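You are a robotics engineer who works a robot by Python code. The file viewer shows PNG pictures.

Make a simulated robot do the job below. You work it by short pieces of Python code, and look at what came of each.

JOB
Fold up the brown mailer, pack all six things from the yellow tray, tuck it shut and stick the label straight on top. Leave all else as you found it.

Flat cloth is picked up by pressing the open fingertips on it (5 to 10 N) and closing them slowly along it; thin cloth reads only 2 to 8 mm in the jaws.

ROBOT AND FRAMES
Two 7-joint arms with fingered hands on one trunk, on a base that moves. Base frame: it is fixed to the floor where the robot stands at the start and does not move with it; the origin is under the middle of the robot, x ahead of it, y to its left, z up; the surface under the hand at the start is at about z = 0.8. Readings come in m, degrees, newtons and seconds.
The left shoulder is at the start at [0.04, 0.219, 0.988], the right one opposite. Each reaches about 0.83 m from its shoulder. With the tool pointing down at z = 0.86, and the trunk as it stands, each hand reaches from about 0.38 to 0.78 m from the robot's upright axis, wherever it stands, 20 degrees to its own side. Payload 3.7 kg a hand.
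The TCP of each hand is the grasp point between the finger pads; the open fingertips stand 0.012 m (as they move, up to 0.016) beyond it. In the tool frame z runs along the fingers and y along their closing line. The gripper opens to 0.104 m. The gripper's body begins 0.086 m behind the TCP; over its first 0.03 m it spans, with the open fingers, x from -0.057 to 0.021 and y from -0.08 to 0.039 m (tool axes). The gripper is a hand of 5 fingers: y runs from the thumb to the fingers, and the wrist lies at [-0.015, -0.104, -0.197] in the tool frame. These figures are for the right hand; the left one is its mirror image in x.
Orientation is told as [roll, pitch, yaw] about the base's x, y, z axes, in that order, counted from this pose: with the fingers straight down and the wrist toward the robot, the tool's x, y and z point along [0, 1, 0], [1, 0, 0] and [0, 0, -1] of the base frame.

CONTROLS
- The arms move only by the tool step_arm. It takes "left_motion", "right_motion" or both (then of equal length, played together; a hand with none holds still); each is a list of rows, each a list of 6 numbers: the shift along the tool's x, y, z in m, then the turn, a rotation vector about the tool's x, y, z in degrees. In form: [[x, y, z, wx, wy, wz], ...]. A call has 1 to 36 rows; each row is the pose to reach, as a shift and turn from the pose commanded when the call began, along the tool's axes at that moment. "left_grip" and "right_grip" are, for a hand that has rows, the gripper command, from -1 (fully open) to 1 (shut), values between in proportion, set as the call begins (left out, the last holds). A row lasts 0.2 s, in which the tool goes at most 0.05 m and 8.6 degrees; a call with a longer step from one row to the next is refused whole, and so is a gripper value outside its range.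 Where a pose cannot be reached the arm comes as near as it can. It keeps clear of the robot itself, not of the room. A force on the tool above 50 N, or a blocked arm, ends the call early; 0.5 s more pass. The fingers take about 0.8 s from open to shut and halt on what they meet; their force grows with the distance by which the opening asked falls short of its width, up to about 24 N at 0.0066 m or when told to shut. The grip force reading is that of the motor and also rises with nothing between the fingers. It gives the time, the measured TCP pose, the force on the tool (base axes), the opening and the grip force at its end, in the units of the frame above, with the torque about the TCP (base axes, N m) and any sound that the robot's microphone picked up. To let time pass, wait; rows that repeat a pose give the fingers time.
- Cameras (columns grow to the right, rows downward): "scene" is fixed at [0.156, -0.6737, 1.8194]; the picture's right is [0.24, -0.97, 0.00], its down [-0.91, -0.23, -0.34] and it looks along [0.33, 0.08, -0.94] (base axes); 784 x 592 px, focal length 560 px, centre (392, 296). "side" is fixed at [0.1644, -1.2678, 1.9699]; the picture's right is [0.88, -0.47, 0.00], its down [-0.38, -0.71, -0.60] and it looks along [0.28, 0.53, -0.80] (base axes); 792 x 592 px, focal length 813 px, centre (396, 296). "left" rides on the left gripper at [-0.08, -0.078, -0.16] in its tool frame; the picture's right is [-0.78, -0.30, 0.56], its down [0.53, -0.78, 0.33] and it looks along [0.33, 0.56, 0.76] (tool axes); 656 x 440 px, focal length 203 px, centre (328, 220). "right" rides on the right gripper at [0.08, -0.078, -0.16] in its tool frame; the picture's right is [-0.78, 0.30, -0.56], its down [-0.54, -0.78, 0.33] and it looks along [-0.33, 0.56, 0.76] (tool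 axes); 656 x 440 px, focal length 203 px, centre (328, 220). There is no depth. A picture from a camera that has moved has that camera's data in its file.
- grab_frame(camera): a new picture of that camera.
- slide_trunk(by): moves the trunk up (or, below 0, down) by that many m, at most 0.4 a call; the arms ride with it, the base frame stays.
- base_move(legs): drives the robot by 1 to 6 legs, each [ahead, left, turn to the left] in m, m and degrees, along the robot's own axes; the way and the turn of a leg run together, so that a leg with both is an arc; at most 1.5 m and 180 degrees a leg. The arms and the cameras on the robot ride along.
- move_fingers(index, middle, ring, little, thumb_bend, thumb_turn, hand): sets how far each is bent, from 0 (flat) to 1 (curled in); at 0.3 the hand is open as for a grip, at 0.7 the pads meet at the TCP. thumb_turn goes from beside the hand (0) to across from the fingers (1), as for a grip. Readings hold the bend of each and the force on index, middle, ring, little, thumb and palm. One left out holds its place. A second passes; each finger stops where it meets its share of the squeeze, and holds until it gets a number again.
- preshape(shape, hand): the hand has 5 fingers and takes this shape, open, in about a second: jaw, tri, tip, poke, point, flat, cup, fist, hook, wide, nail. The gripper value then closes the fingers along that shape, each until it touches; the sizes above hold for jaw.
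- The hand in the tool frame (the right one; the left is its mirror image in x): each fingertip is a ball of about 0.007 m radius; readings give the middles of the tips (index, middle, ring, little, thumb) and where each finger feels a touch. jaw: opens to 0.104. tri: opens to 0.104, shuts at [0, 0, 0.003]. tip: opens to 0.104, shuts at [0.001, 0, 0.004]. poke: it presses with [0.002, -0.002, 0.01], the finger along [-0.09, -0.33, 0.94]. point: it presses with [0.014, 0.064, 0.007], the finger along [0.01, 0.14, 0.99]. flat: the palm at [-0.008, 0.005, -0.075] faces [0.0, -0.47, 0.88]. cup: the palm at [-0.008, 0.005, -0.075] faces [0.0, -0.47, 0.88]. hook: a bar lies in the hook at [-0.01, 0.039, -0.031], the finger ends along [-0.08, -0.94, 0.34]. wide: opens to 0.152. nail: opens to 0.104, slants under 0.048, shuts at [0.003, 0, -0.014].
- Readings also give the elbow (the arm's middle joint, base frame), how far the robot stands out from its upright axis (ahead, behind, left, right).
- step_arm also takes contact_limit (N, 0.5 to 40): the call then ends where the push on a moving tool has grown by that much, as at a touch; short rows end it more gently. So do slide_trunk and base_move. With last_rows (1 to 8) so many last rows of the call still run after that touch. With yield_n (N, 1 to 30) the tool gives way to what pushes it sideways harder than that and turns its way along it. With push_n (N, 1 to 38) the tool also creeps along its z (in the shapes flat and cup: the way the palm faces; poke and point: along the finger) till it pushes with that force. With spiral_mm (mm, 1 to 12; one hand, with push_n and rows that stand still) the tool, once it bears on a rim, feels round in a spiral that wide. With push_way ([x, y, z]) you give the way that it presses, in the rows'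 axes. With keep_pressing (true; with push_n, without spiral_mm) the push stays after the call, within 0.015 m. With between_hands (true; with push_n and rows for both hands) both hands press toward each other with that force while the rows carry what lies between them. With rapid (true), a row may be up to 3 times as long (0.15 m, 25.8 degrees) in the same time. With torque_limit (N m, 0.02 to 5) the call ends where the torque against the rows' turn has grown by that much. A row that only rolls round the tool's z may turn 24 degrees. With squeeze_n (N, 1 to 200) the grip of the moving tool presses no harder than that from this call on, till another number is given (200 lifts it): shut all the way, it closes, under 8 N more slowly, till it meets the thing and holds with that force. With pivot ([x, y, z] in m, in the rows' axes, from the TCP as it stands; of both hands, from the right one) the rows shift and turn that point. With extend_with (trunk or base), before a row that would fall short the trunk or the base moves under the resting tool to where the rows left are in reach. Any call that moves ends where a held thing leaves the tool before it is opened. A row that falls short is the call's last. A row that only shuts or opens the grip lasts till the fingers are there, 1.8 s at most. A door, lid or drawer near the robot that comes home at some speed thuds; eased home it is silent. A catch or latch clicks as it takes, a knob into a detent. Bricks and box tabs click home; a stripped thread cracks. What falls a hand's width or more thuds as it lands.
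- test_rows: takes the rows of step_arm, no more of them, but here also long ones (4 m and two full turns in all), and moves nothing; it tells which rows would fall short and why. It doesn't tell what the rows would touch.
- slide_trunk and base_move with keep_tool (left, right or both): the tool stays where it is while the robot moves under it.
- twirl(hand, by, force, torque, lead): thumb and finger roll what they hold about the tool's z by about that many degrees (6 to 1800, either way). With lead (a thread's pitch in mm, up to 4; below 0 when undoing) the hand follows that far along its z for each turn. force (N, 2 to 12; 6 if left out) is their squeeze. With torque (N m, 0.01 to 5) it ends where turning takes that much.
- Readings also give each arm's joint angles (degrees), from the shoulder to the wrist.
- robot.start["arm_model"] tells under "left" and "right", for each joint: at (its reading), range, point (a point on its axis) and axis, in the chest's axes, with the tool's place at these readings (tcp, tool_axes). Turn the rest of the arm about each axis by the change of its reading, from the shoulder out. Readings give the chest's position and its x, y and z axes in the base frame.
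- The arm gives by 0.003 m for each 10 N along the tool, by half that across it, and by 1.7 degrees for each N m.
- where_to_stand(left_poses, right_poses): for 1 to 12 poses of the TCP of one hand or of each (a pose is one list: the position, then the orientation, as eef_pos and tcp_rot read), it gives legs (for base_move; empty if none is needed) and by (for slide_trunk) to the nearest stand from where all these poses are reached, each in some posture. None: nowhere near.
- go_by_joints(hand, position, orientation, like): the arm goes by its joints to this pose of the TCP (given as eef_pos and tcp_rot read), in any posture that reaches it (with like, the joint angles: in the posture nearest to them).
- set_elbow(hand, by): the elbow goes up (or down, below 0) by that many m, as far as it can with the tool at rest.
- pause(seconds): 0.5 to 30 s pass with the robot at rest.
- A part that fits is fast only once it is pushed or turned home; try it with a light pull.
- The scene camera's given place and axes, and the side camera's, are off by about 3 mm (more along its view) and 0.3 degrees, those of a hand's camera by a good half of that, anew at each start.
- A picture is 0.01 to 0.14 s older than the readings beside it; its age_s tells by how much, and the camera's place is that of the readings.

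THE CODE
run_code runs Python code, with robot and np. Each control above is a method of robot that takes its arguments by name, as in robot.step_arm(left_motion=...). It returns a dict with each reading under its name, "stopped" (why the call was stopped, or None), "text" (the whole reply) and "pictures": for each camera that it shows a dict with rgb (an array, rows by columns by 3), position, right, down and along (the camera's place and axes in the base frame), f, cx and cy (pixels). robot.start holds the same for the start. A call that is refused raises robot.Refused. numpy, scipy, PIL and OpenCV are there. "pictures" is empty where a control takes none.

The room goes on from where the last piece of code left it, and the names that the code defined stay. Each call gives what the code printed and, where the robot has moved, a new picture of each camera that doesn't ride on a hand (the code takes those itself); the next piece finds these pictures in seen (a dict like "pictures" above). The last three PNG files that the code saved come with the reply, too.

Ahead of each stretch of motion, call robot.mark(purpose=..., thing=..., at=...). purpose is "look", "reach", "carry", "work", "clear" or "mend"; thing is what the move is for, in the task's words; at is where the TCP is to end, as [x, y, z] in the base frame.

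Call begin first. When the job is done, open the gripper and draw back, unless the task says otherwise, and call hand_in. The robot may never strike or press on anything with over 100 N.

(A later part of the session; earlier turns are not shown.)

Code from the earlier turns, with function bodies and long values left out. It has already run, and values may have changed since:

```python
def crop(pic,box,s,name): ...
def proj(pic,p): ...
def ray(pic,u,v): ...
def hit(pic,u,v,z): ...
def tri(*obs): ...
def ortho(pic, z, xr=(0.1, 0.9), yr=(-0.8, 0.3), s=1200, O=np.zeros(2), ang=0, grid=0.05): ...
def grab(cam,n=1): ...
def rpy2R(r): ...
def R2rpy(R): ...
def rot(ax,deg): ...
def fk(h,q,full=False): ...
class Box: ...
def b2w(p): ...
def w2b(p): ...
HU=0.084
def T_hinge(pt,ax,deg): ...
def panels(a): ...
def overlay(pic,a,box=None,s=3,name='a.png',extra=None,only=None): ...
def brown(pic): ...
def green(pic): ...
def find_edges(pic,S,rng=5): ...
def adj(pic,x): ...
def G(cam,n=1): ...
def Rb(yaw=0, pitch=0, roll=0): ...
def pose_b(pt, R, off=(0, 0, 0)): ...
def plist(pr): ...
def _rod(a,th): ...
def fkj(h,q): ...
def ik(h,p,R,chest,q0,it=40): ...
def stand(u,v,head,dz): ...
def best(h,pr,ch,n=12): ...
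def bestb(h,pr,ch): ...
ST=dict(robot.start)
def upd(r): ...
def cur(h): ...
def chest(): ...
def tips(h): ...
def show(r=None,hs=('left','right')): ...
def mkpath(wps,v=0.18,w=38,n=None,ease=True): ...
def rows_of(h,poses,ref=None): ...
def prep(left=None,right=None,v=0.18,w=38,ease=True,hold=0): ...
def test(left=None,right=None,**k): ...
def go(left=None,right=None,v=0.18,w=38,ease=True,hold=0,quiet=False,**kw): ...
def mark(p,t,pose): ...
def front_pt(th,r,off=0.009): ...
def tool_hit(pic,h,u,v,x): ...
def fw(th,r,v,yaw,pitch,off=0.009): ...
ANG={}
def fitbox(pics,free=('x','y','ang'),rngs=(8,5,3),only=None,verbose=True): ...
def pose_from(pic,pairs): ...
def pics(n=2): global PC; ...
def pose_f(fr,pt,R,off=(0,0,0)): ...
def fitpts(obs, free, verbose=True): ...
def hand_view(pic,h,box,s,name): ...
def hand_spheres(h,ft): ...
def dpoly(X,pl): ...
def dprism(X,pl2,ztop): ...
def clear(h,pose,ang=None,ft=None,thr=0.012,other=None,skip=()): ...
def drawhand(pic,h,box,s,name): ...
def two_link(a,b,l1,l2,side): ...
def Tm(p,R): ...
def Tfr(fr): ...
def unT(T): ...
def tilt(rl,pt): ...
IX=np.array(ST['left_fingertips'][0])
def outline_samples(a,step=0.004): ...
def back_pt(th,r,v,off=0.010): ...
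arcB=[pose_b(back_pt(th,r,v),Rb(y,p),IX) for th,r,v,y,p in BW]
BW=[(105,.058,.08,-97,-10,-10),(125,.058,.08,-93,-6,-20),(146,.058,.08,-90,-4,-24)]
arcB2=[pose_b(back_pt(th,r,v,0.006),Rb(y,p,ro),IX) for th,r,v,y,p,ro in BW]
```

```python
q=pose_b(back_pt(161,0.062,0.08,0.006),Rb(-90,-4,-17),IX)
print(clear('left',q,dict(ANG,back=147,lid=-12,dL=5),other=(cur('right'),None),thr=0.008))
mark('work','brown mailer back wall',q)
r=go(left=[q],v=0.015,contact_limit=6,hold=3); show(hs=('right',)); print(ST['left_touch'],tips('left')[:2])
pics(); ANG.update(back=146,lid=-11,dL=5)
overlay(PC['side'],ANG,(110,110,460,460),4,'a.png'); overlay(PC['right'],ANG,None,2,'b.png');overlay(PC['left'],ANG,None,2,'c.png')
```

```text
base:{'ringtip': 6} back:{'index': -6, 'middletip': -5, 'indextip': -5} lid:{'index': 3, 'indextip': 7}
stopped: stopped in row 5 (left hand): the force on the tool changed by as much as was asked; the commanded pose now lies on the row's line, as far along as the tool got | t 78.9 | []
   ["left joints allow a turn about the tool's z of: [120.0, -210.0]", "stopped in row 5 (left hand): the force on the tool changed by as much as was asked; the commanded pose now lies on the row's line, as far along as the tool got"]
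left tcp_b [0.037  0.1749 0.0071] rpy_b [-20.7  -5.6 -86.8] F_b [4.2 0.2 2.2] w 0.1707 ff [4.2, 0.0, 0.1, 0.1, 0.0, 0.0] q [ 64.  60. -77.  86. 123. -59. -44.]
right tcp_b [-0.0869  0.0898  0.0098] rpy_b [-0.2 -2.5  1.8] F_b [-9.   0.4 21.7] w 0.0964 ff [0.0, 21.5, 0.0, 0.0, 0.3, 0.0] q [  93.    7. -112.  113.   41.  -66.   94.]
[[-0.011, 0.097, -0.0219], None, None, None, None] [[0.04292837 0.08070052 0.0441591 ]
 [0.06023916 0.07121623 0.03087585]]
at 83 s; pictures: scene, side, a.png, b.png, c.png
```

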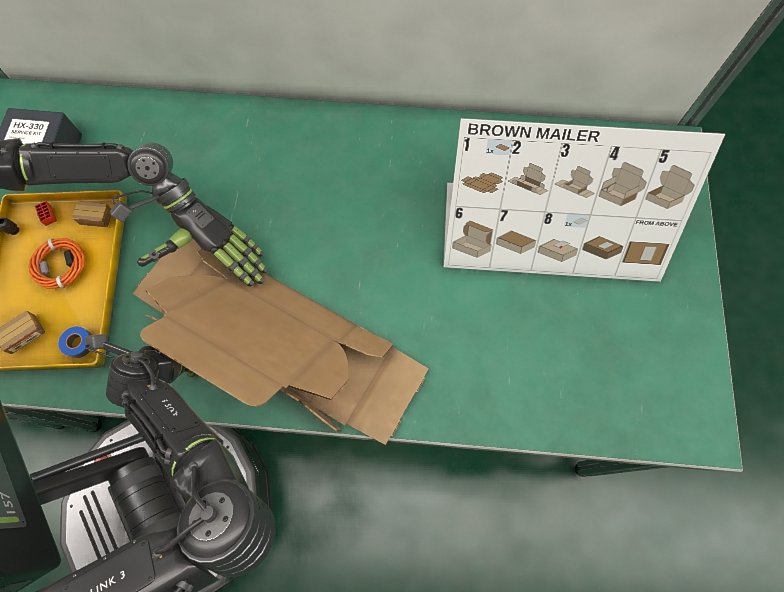

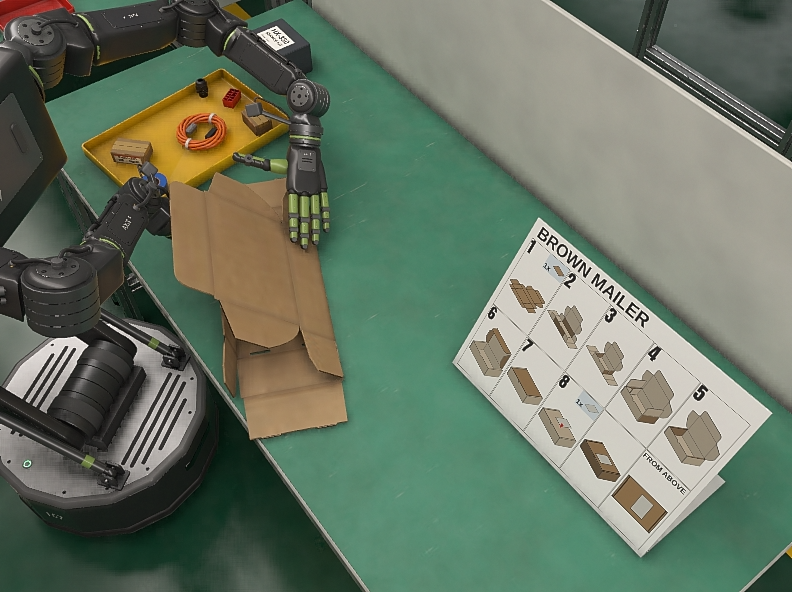

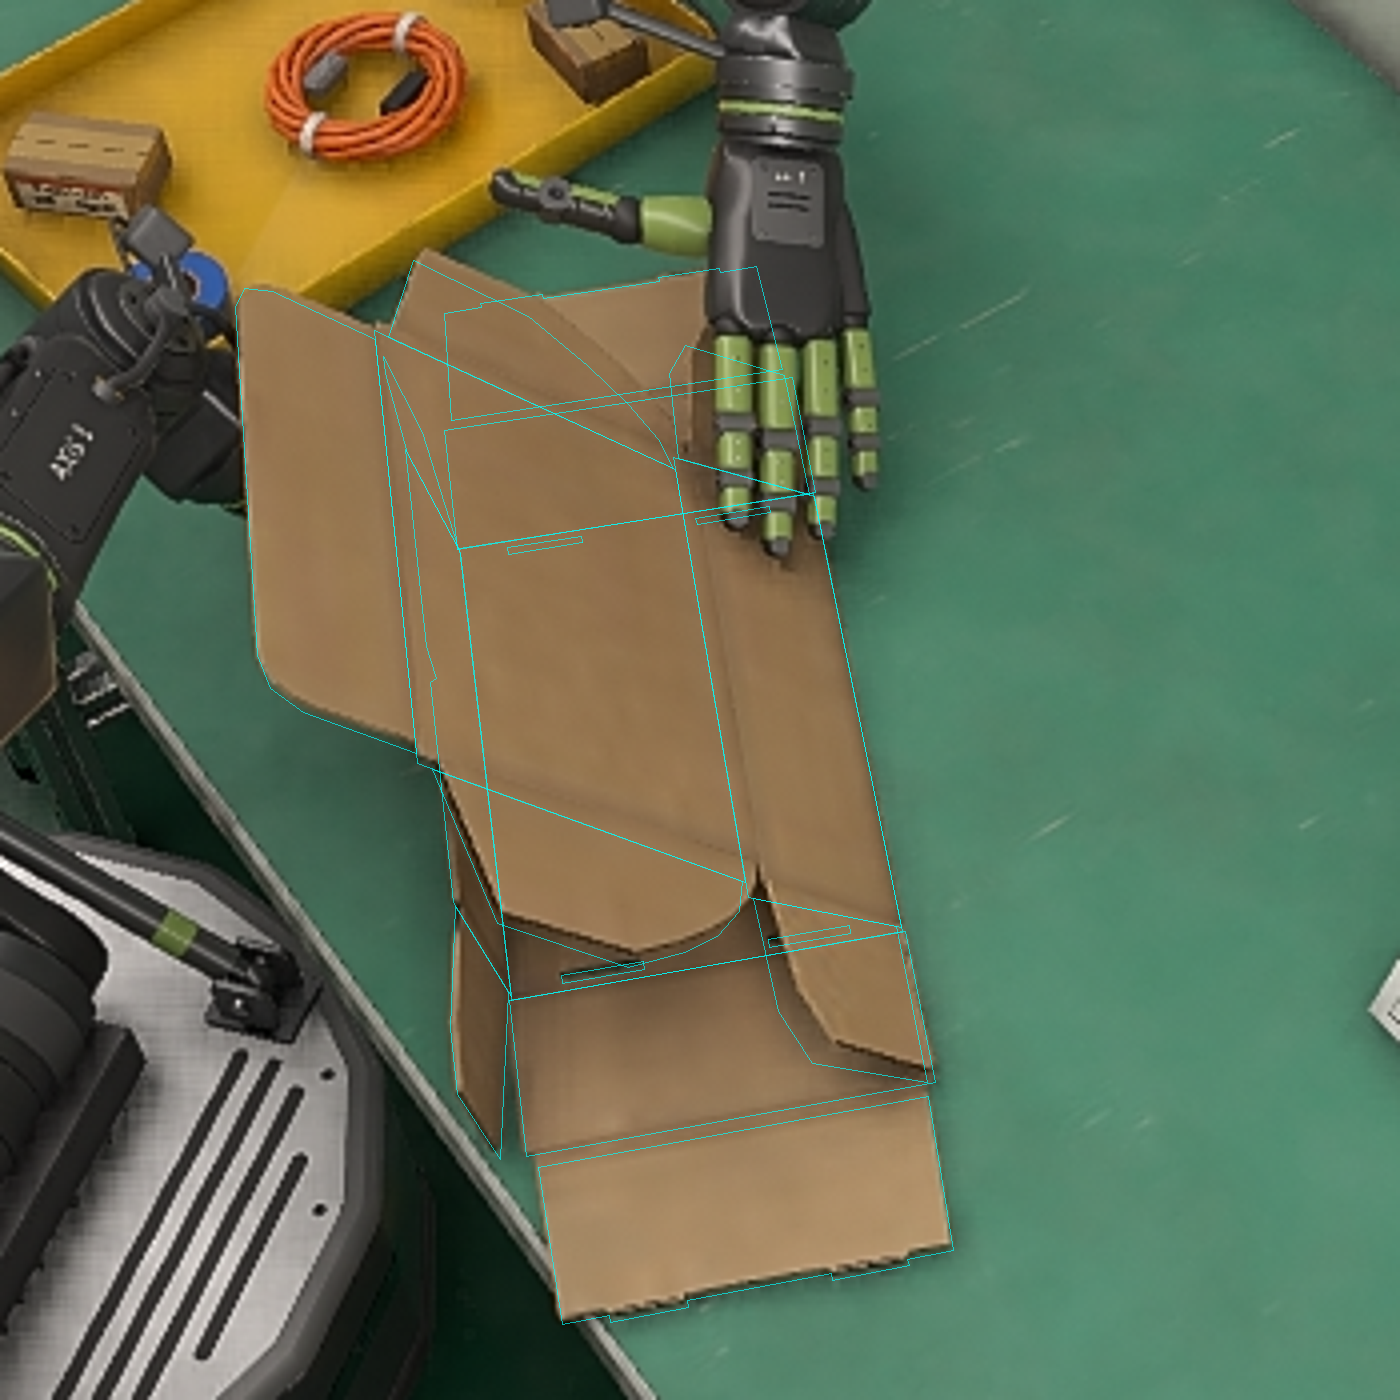

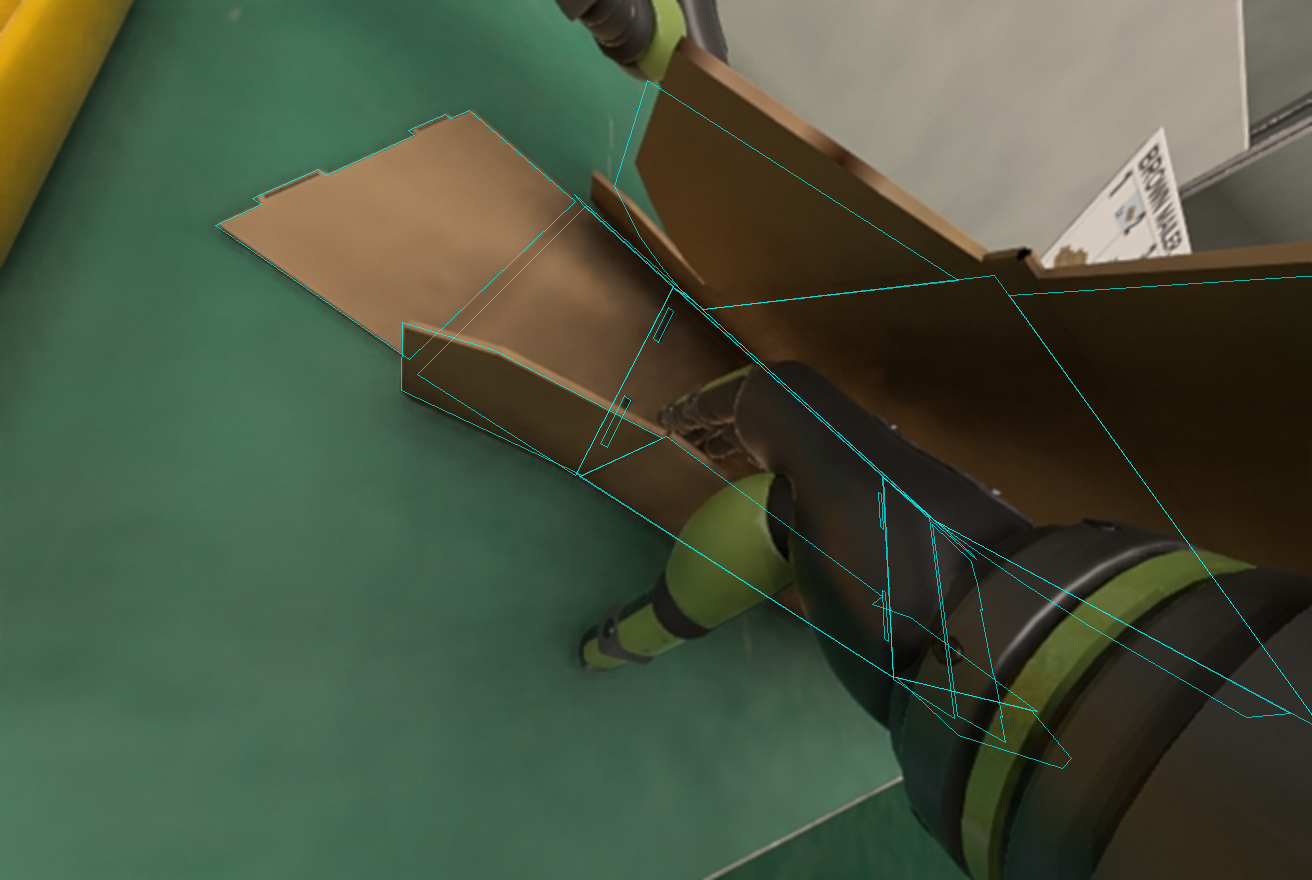

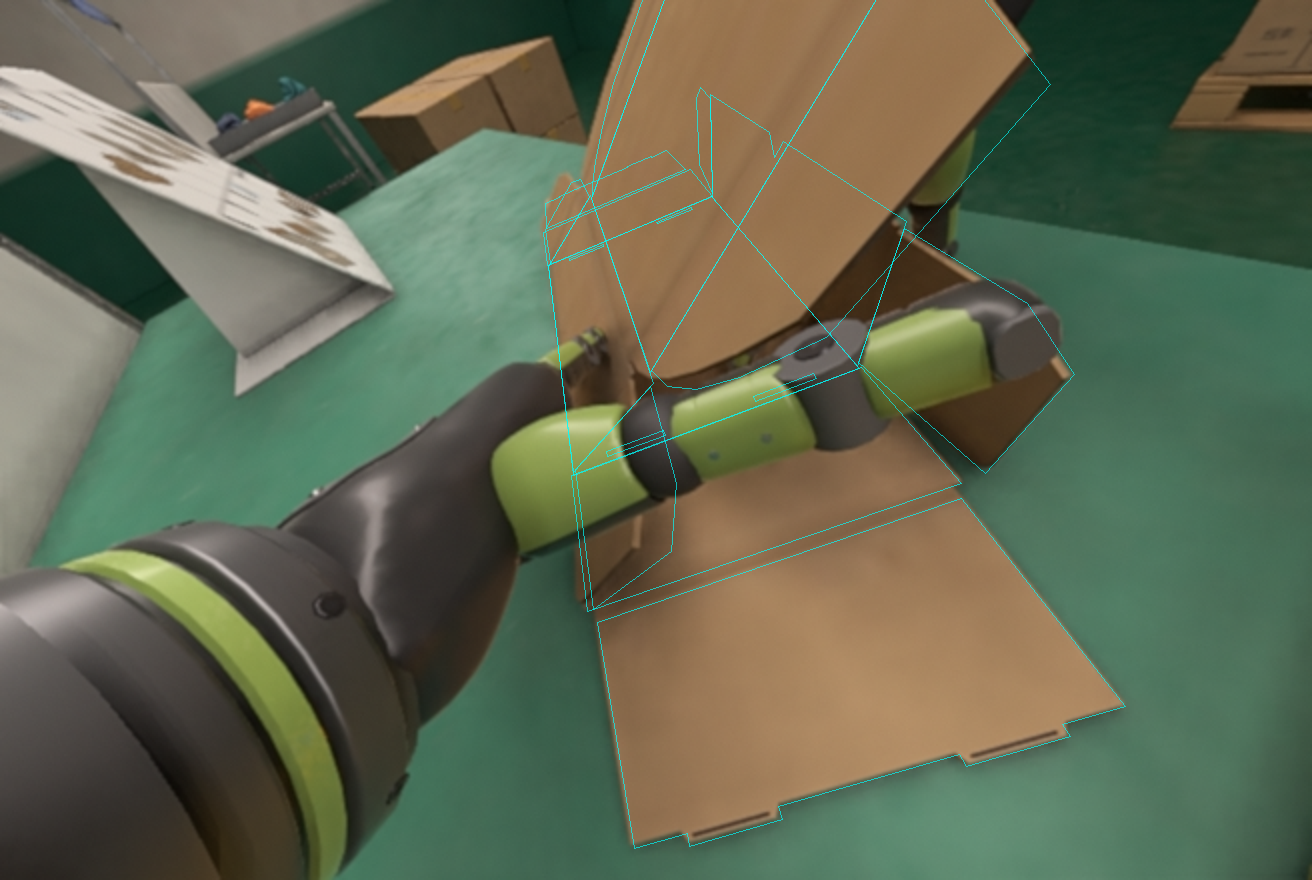

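```python
ret=[pose_b(back_pt(115,.06,.08),Rb(-95,-8,-12),IX),pose_b(back_pt(85,.06,.085),Rb(-100,-14,-4),IX),pose_b(back_pt(58,.062,.10),Rb(-100,-19),IX),pose_b((0.158,0.14,0.038),Rb(-97,-20),IX),pose_b((0.15,0.19,0.036),Rb(-92,-16),IX)]
for th,q in zip((115,85,60,60,60),ret): print(th,clear('left',q,dict(ANG,back=th,lid=0,dL=5),thr=0.008))
test(left=ret,v=0.08)
mark('clear','brown mailer back wall',ret[-1])
r=go(left=ret,v=0.08,hold=2); show(hs=('right',))
pics(); ANG.update(back=68,lid=0,dL=3)
overlay(PC['side'],ANG,(110,110,460,460),4,'a.png'); overlay(PC['right'],ANG,None,2,'b.png');overlay(PC['scene'],ANG,(110,130,460,460),4,'c.png')
```

```text
115 back:{'indextip': 5}
85 back:{'indextip': 3, 'index': 4} lid:{'index': 4, 'indextip': 8} dL:{'index': 8}
60 back:{'index': 0, 'indextip': 3} lid:{'index': 2, 'indextip': 6} ebL:{'index': 1} dL:{'index': 1}
60 
60 
16 rows: every row is in reach
left fingertips at the last pose, as now bent (base frame): [[0.591, -0.247, 0.838], [0.607, -0.262, 0.834], [0.63, -0.26, 0.837], [0.659, -0.244, 0.843], [0.548, -0.068, 0.862]]
stopped: None | t 88.7 | [('left_mean force', [0.12, 0.04, 0.03]), ('right_mean force', [-7.4, 2.08, 21.94])]
   ["left joints allow a turn about the tool's z of: [40.0, -40.0]"]
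left tcp_b [ 0.1679  0.2747 -0.0151] rpy_b [  0.2 -15.5 -93.1] F_b [-0.2  0.6  0.2] w 0.1685 ff [0.0, 0.0, 0.0, 0.0, 0.1, 0.2] q [ 56.  59. -63.  57. 131. -67. -87.]
right tcp_b [-0.0862  0.0912  0.0084] rpy_b [-0.3 -2.5  1.9] F_b [-7.1  1.1 21.5] w 0.0998 ff [0.0, 20.2, 0.0, 0.1, 0.9, 0.0] q [  93.    7. -112.  112.   41.  -65.   94.]
at 89 s; pictures: scene, side, a.png, b.png, c.png
```

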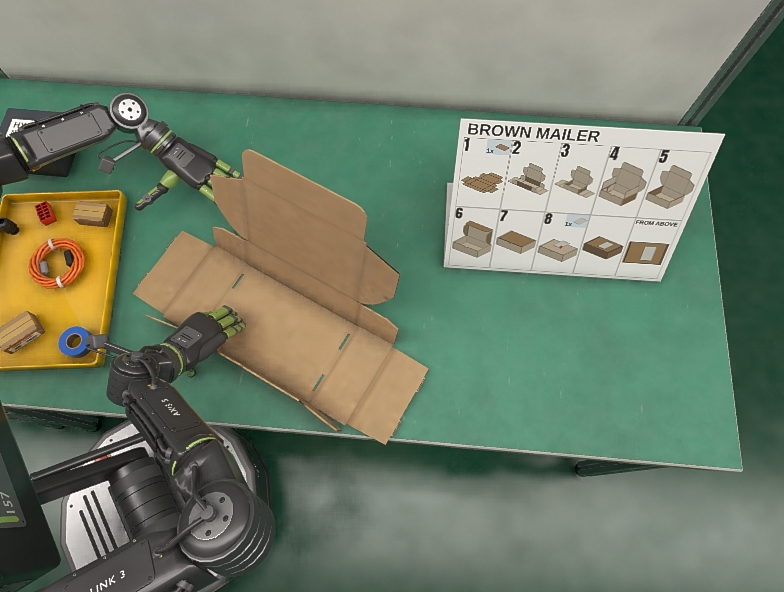

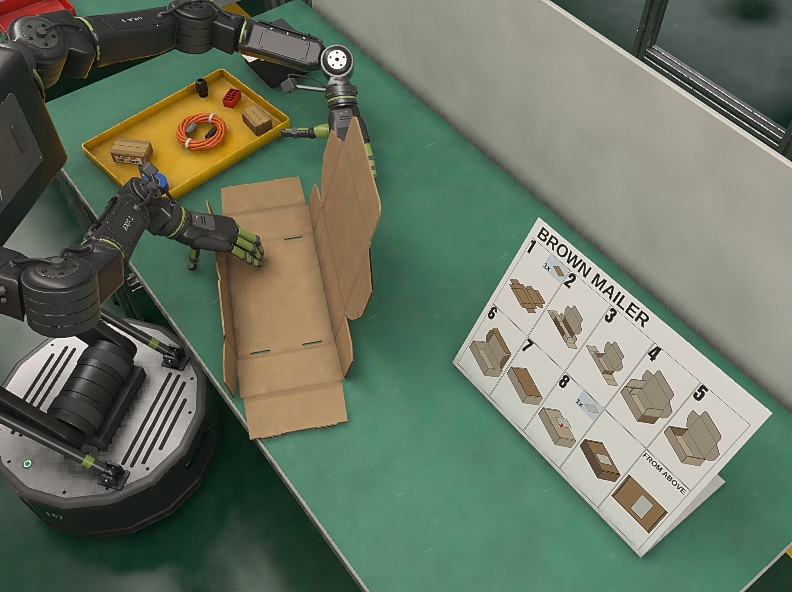

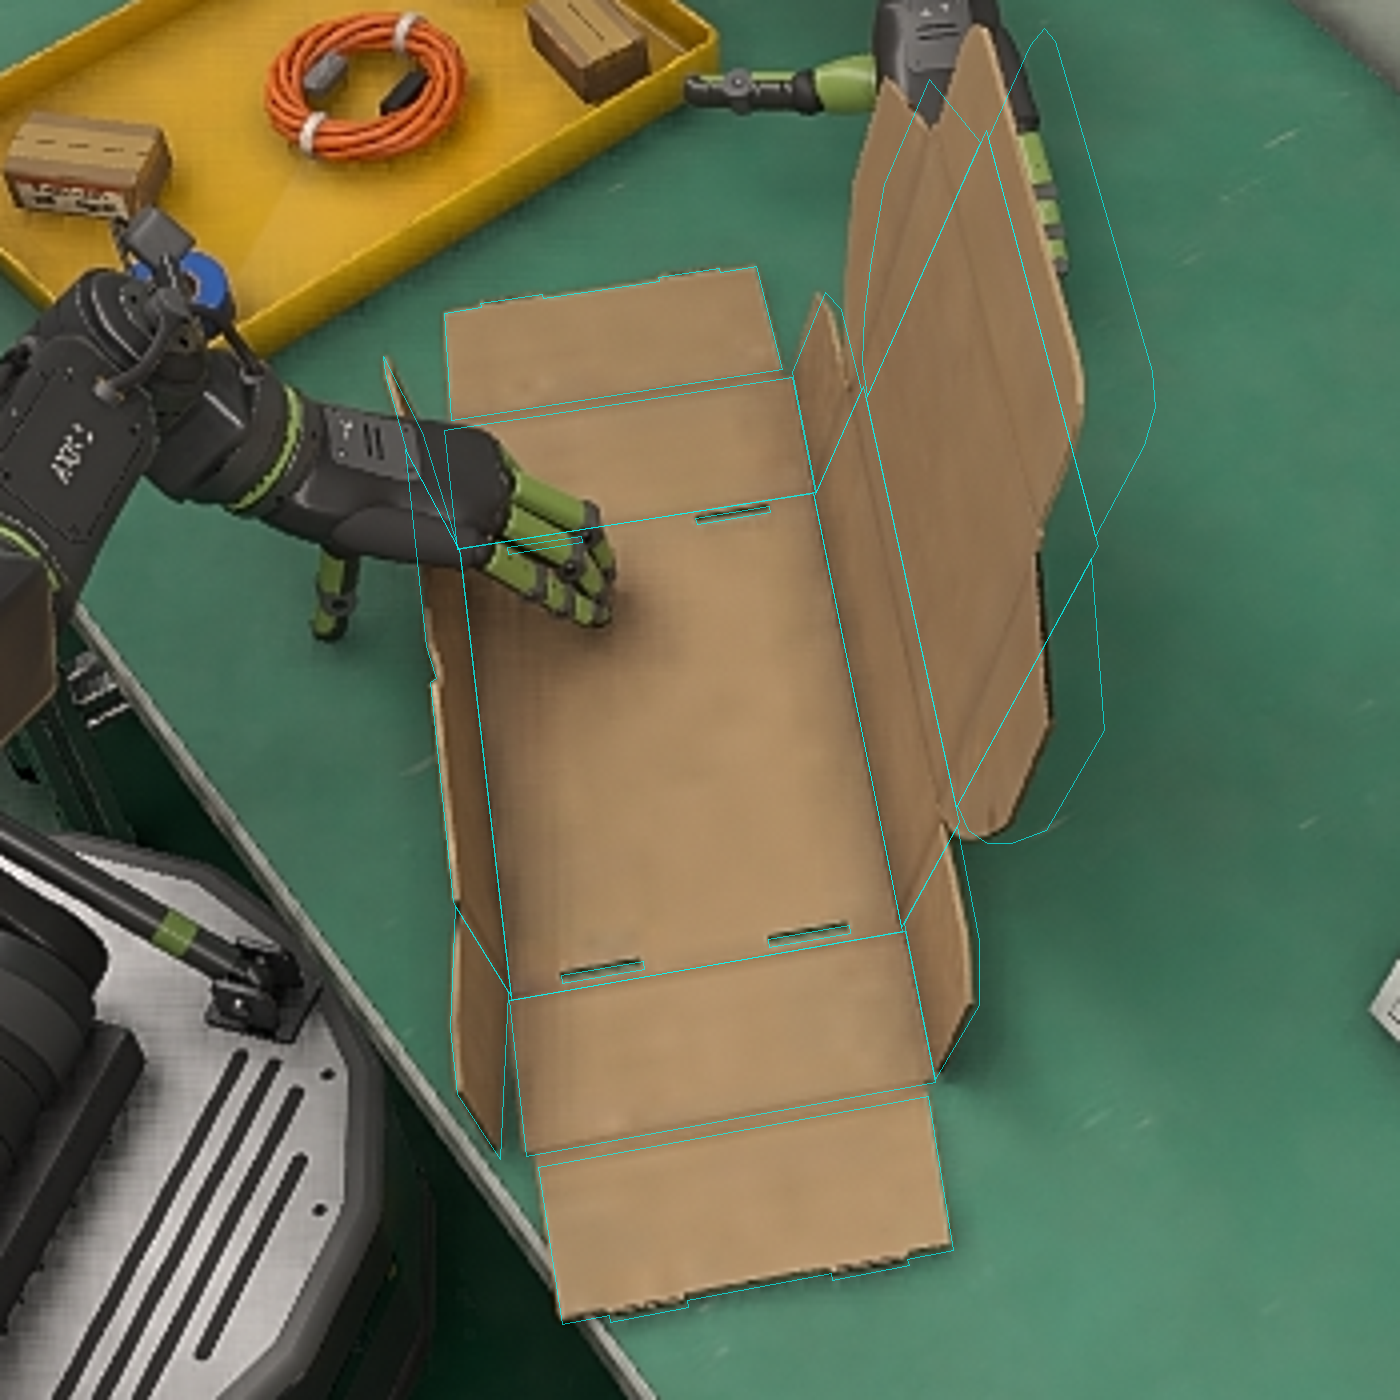

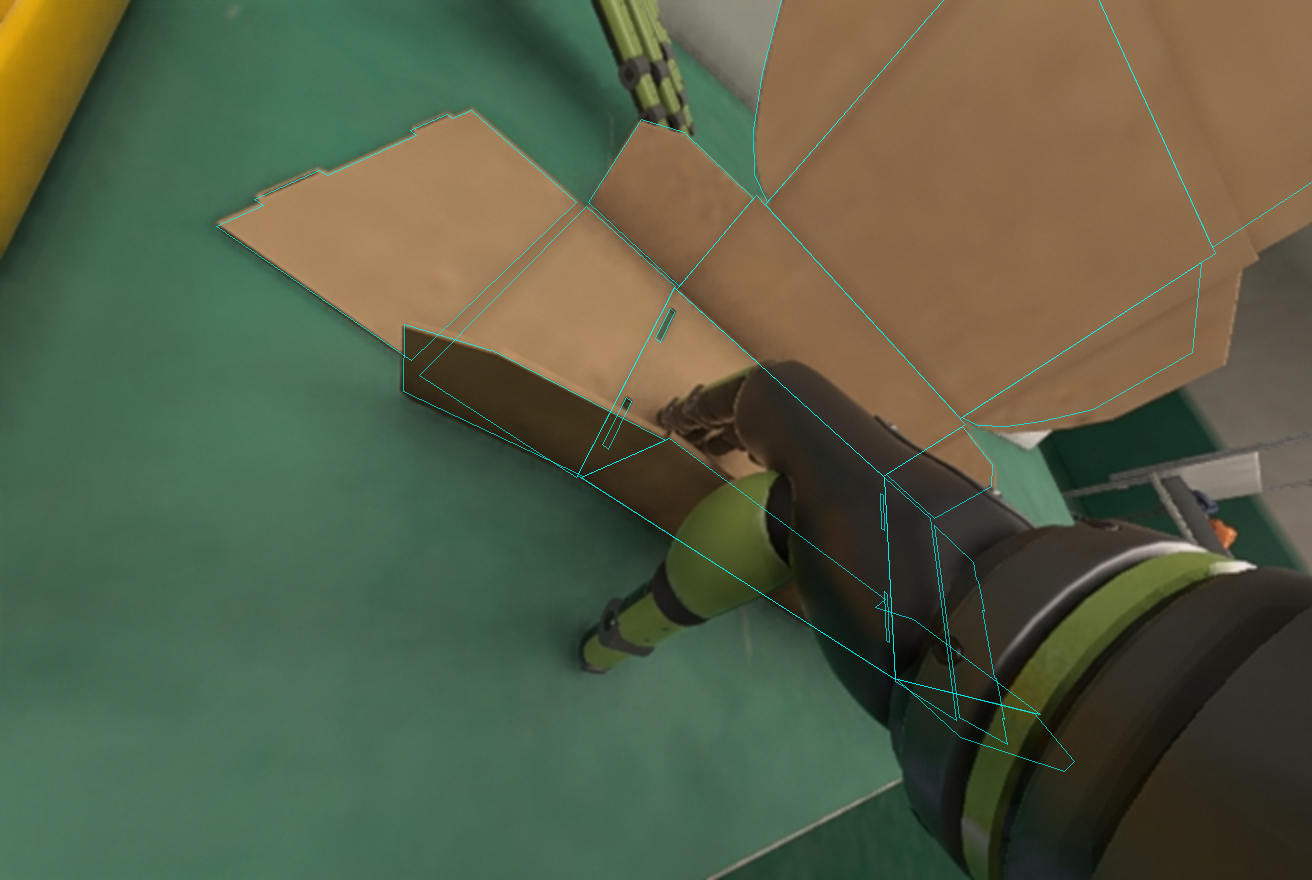

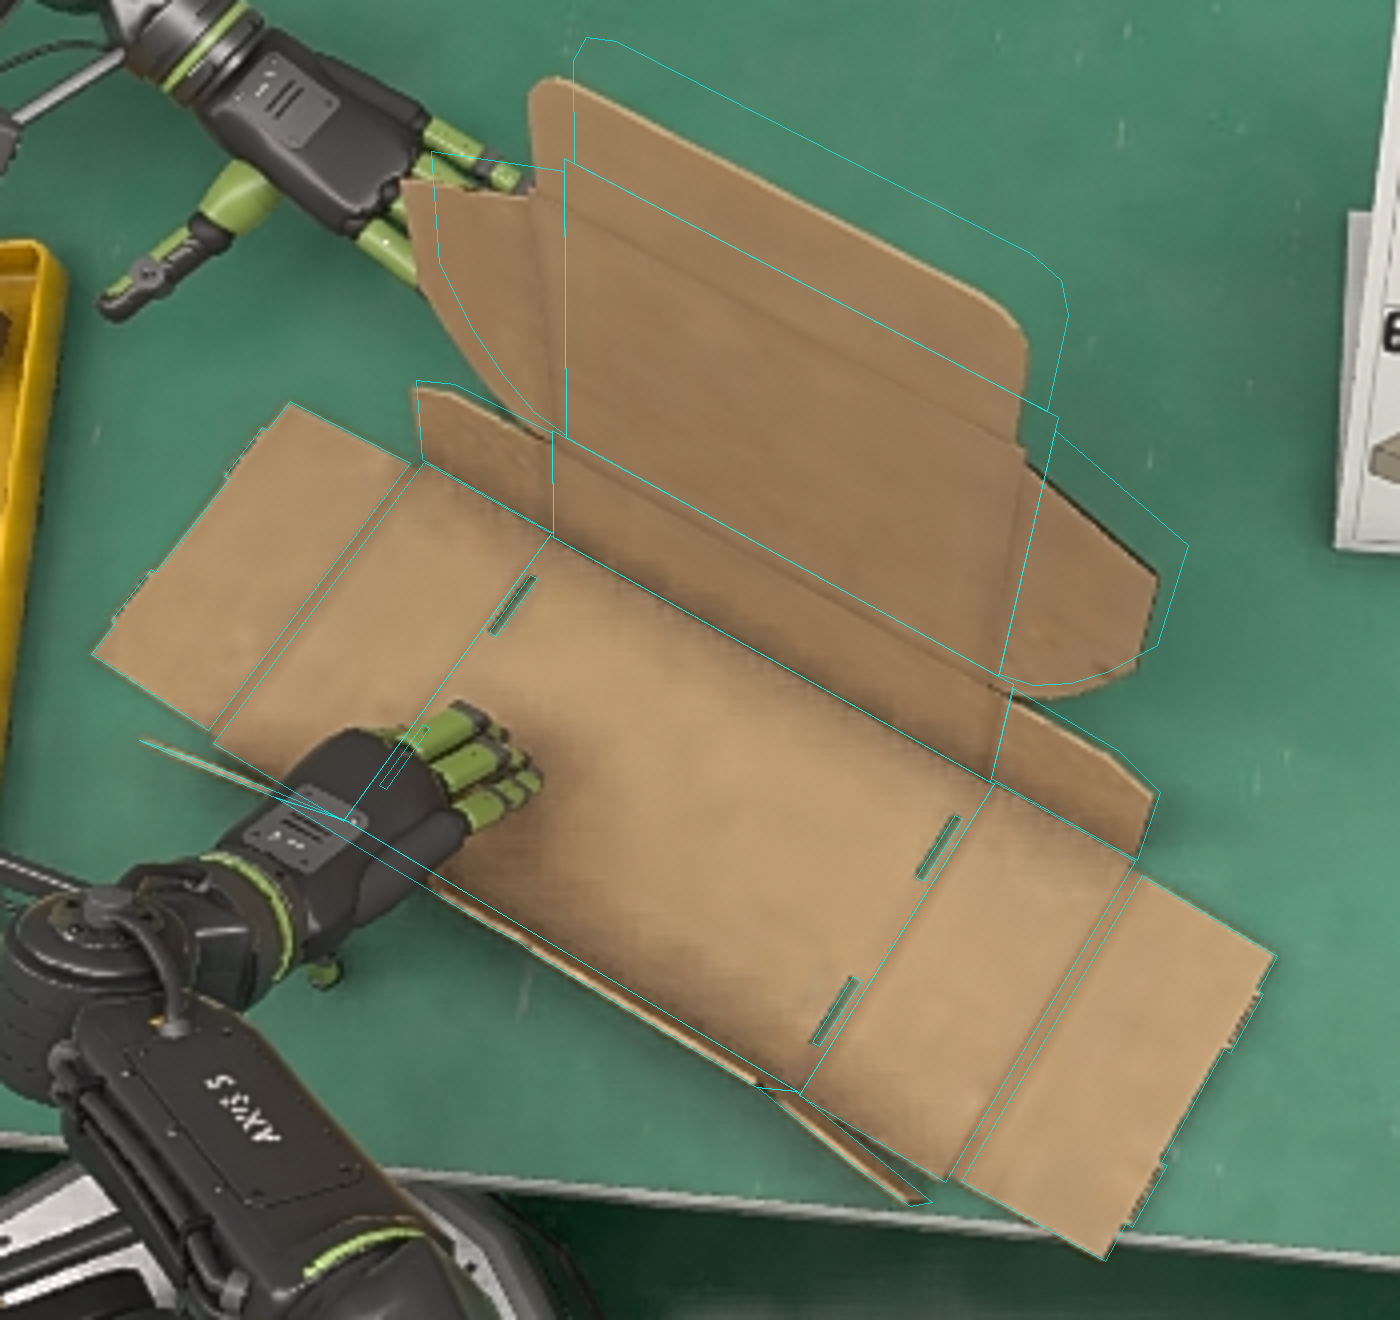

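```python
ANG.update(back=73.5,lid=0,dL=3)
fitbox(PC.values(),('x','y','ang','back','lid','dL','front'),(5,4,3))
g=pose_b((-0.0895,0.0,0.046),Rb(0,-5))
mark('reach','brown mailer front wall',g)
r=go(right=[pose_b((-0.089,0.085,0.028),Rb(1,-3)),pose_b((-0.091,0.045,0.042),Rb(0,-5)),g],v=0.1,right_grip=0.3)
r=go(right=[g],right_grip=1,hold=3); print(ST['right_touch'],ST['right_gripper_force'])
def ear_pt(which,s,phi,r,e,wall,off=0.009):
    # point off the outer face of an ear; which='f'/'b', s=+1 left
    sg=-1 if which=='f' else 1
    T=(T_hinge([-HU,0,0],[0,1,0],wall) if which=='f' else T_hinge([HU,0,0],[0,-1,0],wall))@T_hinge([0,s*.126,0],[s,0,0],phi)
    return (T@np.array([sg*(HU+r),s*(.126+e),-off,1]))[:3]
EB=[(0,77,-92,-10),(30,80,-90,0),(60,82,-85,10),(90,83,-75,15),(115,83,-62,18),(137,83,-52,18)]
arcE=[pose_b(ear_pt('b',1,ph,.04,.058,wl),Rb(y,p),IX) for ph,wl,y,p in EB]
for (ph,wl,*_),q in zip(EB,arcE): print(ph,np.round(ear_pt('b',1,ph,.04,.058,wl),3),clear('left',q,dict(ANG,back=wl,ebL=ph),other=(cur('right'),None),thr=0.008))
test(left=arcE,v=0.07)
```

```text
O [ 0.3927 -0.3851  0.8025] ang -15.75 {'front': np.float64(80.5), 'efL': np.float64(-7.8), 'efR': -8, 'back': np.float64(71.8), 'lid': np.float64(2.0), 'dL': np.float64(5.5)} n [326, 287, 47, 114] med 0.22
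stopped: None | t 90.5 | []
   ["right joints allow a turn about the tool's z of: [110.0, -40.0]"]
right tcp_b [-0.0885 -0.0021  0.0343] rpy_b [ 0.1 -2.1 -0.3] F_b [-0.1  1.1 -0.2] w 0.0345 ff [0.0, 0.0, 0.0, 0.0, 0.0, 0.0] q [  98.   23. -113.  118.   44.  -59.   86.]
stopped: None | t 92.0 | [('left_mean force', [0.12, -0.02, 0.05]), ('right_mean force', [-0.33, -0.17, 0.11])]
   ["right joints allow a turn about the tool's z of: [110.0, -40.0]"]
right tcp_b [-0.0905 -0.001   0.0473] rpy_b [ 0.  -5.1  0.1] F_b [ 0.1 -0.9  0.8] w 0.0 ff [1.0, 0.8, 0.5, 0.1, 2.0, 0.0] q [  98.   24. -112.  121.   41.  -60.   88.]
[[0.0058, -0.0003, 0.0057], [-0.0111, -0.0005, 0.0054], [-0.0279, -0.0016, 0.0008], None, [-0.0002, -0.0031, 0.0041]] 17.2
0 [0.102 0.184 0.037] ebL:{'index': -4, 'indextip': -2}
30 [0.07  0.181 0.043] ebL:{'indextip': -1, 'index': 2}
60 [0.044 0.163 0.046] ebL:{'indextip': -1, 'index': 5, 'middletip': 6}
90 [0.031 0.135 0.047] ebL:{'middletip': -2, 'indextip': 0, 'middle': 6}
115 [0.033 0.11  0.047] ebL:{'middletip': -7, 'indextip': 0, 'ringtip': 0}
137 [0.043 0.09  0.045] back:{'ringtip': 2} ebL:{'ringtip': -8, 'middletip': -6, 'middle': -3} dL:{'little': 8}
19 rows: every row is in reach
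left fingertips at the last pose, as now bent (base frame): [[0.455, -0.311, 0.849], [0.48, -0.31, 0.842], [0.497, -0.296, 0.849], [0.512, -0.272, 0.868], [0.324, -0.241, 0.956]]
at 92 s; pictures: scene, side
```

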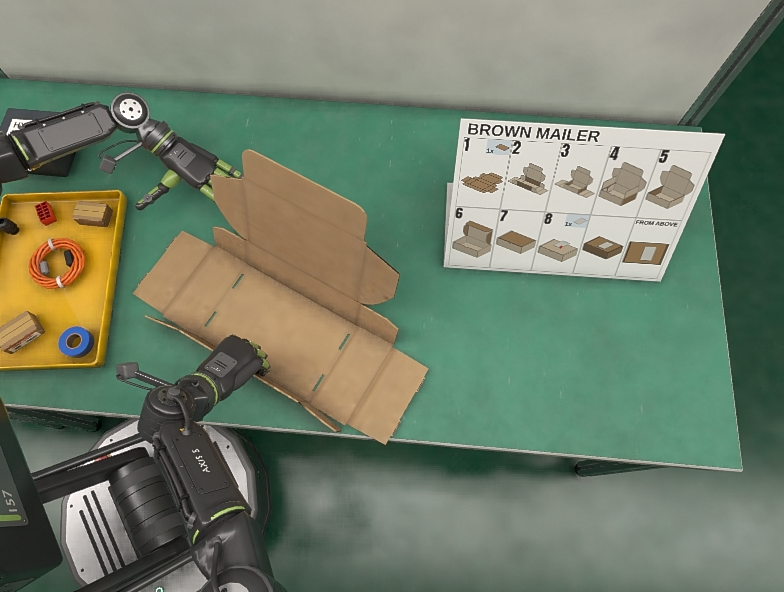

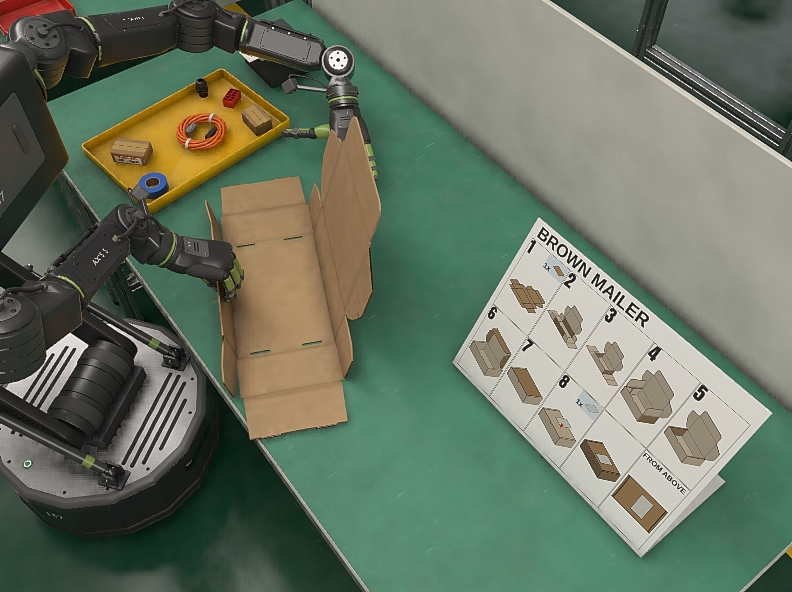

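```python
FL=np.array([[-0.0109,0.0965,-0.0225],[0.011,0.1069,-0.0201],[0.0339,0.0976,-0.0243],[0.0542,0.0758,-0.037],[-0.1072,-0.046,-0.0899]])
EB=[(0,-3,76,.066,-95,-12),(0,25,85,.066,-92,-5),(0,55,84,.066,-86,2),(0,80,80,.068,-80,6),(1,105,75,.052,-66,8),(1,122,70,.055,-55,8),(1,136,68,.057,-48,8)]
arcE=[pose_b(ear_pt('b',1,ph,.022,e,wl),Rb(y,p),FL[k]) for k,ph,wl,e,y,p in EB]
for (k,ph,wl,*_),q in zip(EB,arcE): print(ph,clear('left',q,dict(ANG,back=wl,ebL=ph),other=(cur('right'),None),thr=0.008))
test(left=arcE,v=0.07)
EF=[(3,-14,.062,-85,2),(3,15,.066,-85,4),(2,45,.056,-85,6),(1,75,.050,-85,8),(1,105,.062,-88,8),(0,122,.055,-95,8),(0,136,.058,-100,8)]
arcF=[pose_b(ear_pt('f',1,ph,.042 if k==3 else .034 if k==2 else .028,e,84),Rb(y,p),FL[k]) for k,ph,e,y,p in EF]
for (k,ph,*_),q in zip(EF,arcF): print(ph,clear('left',q,dict(ANG,front=84,efL=ph,ebL=75),other=(cur('right'),None),thr=0.008), np.round(ik('left',*q,chest(),[70,60,-80,110,100,-60,-30])[0]))
```

```text
-3 ebL:{'index': -4, 'indextip': -2}
25 ebL:{'indextip': -1, 'index': 2}
55 ebL:{'indextip': -1, 'index': 6, 'middletip': 7}
80 ebL:{'middletip': 0, 'indextip': 0, 'index': 7}
105 ebL:{'middletip': 1, 'indextip': 7}
122 ebL:{'middletip': 1}
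136 ebL:{'middletip': 1}
21 rows: every row is in reach
left fingertips at the last pose, as now bent (base frame): [[0.438, -0.312, 0.845], [0.463, -0.31, 0.84], [0.478, -0.294, 0.846], [0.49, -0.266, 0.862], [0.294, -0.236, 0.931]]
-14 efL:{'little': -2, 'littletip': 0} [ 44.  88. -74. 142.  72. -38.  -5.]
15 efL:{'littletip': 0, 'little': 3} [ 55.  90. -80. 142.  74. -42.  -5.]
45 efL:{'ringtip': 1, 'littletip': 3} [ 66.  88. -83. 138.  80. -48.  -8.]
75 efL:{'middletip': 1, 'ringtip': 4} [ 69.  82. -82. 131.  84. -54.  -9.]
105 efL:{'middletip': 1, 'indextip': 3} ebL:{'littletip': -4, 'little': 4} [ 71.  75. -82. 125.  86. -56. -12.]
122 efL:{'indextip': 0, 'middletip': 2, 'index': 7} ebL:{'little': -5} [ 72.  68. -81. 116.  91. -58. -22.]
136 efL:{'indextip': -1, 'middletip': 6, 'index': 7} ebL:{'little': -1} [ 72.  64. -81. 113.  93. -60. -27.]
at 92 s; pictures: scene, side
```

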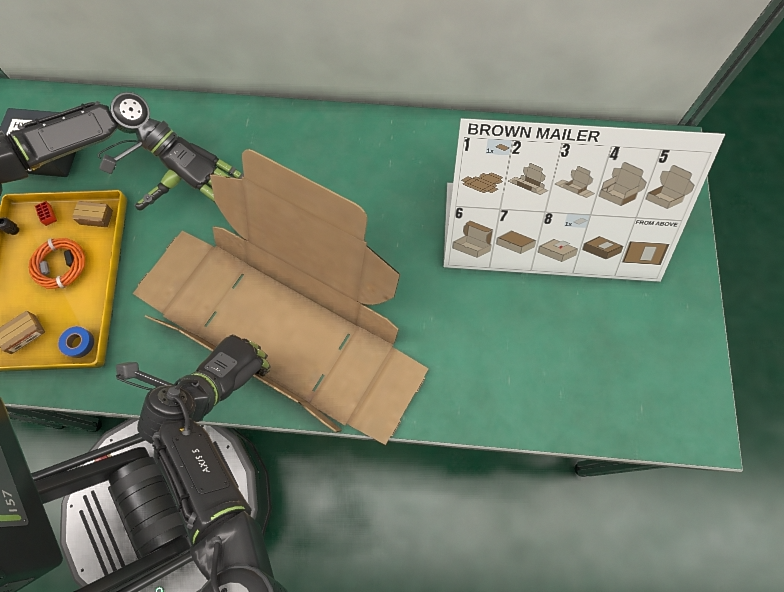

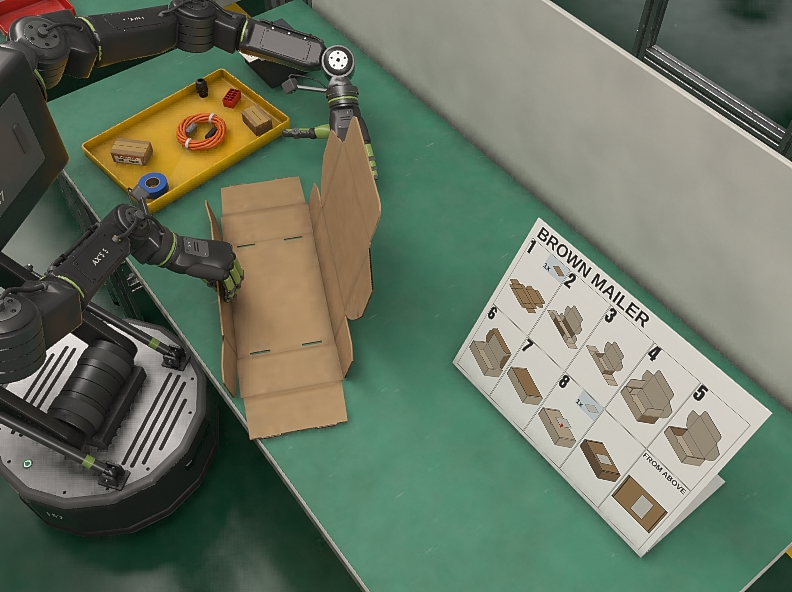

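```python
mark('work','brown mailer back left ear',arcE[-1])
r=go(right=[cur('right')],hold=1,push_n=8,keep_pressing=True)
r=go(left=arcE[:5],v=0.08,w=30,ease=False)
r=go(left=arcE[5:],v=0.025,contact_limit=3,hold=2); show(hs=('right',)); print(ST['left_touch'],tips('left')[:2])
pics(); ANG.update(ebL=132,back=70)
overlay(PC['side'],ANG,(180,110,400,330),6,'a.png'); overlay(PC['right'],ANG,None,2,'b.png');overlay(PC['scene'],ANG,(110,160,340,390),6,'c.png')
```

```text
stopped: None | t 92.8 | [('left_mean force', [-0.3, 0.15, -0.32]), ('right_mean force', [-0.64, 0.01, 4.73])]
   ["right joints allow a turn about the tool's z of: [110.0, -40.0]"]
right tcp_b [-0.0882 -0.0014  0.0447] rpy_b [-0.3 -5.6  0.4] F_b [-2.6 -1.6  9. ] w 0.0 ff [13.7, 7.6, 4.0, 0.4, 26.2, 0.0] q [  98.   24. -112.  120.   40.  -60.   88.]
stopped: None | t 96.8 | []
   ["left joints allow a turn about the tool's z of: [190.0, -140.0]"]
left tcp_b [-0.0168  0.2174  0.0283] rpy_b [ -0.2   7.8 -65.9] F_b [-0.1  1.  -0.2] w 0.1684 ff [0.1, 0.6, 0.0, 0.0, 0.1, 0.0] q [ 66.  73. -76. 125.  72. -58.  16.]
stopped: None | t 99.9 | [('left_mean force', [-0.15, 1.1, 0.02]), ('right_mean force', [-0.82, -0.17, 7.62])]
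   ["left joints allow a turn about the tool's z of: [210.0, -120.0]"]
left tcp_b [-0.0309  0.1651  0.0328] rpy_b [  0.2   8.2 -48.3] F_b [-0.3 -0.1 -0.1] w 0.1684 ff [0.0, 0.8, 0.0, 0.0, 0.0, 0.0] q [ 66.  61. -75. 128.  56. -72.  48.]
right tcp_b [-0.088  -0.0013  0.0457] rpy_b [-0.1 -5.4  0.6] F_b [-0.5  0.3  8. ] w 0.0 ff [10.3, 8.8, 4.2, 1.8, 24.8, 0.0] q [  98.   24. -112.  120.   40.  -60.   87.]
[None, [0.0065, 0.113, -0.0174], None, None, None] [[0.02519059 0.08499567 0.04190513]
 [0.04912163 0.09169554 0.03576047]]
at 100 s; pictures: scene, side, a.png, b.png, c.png
```

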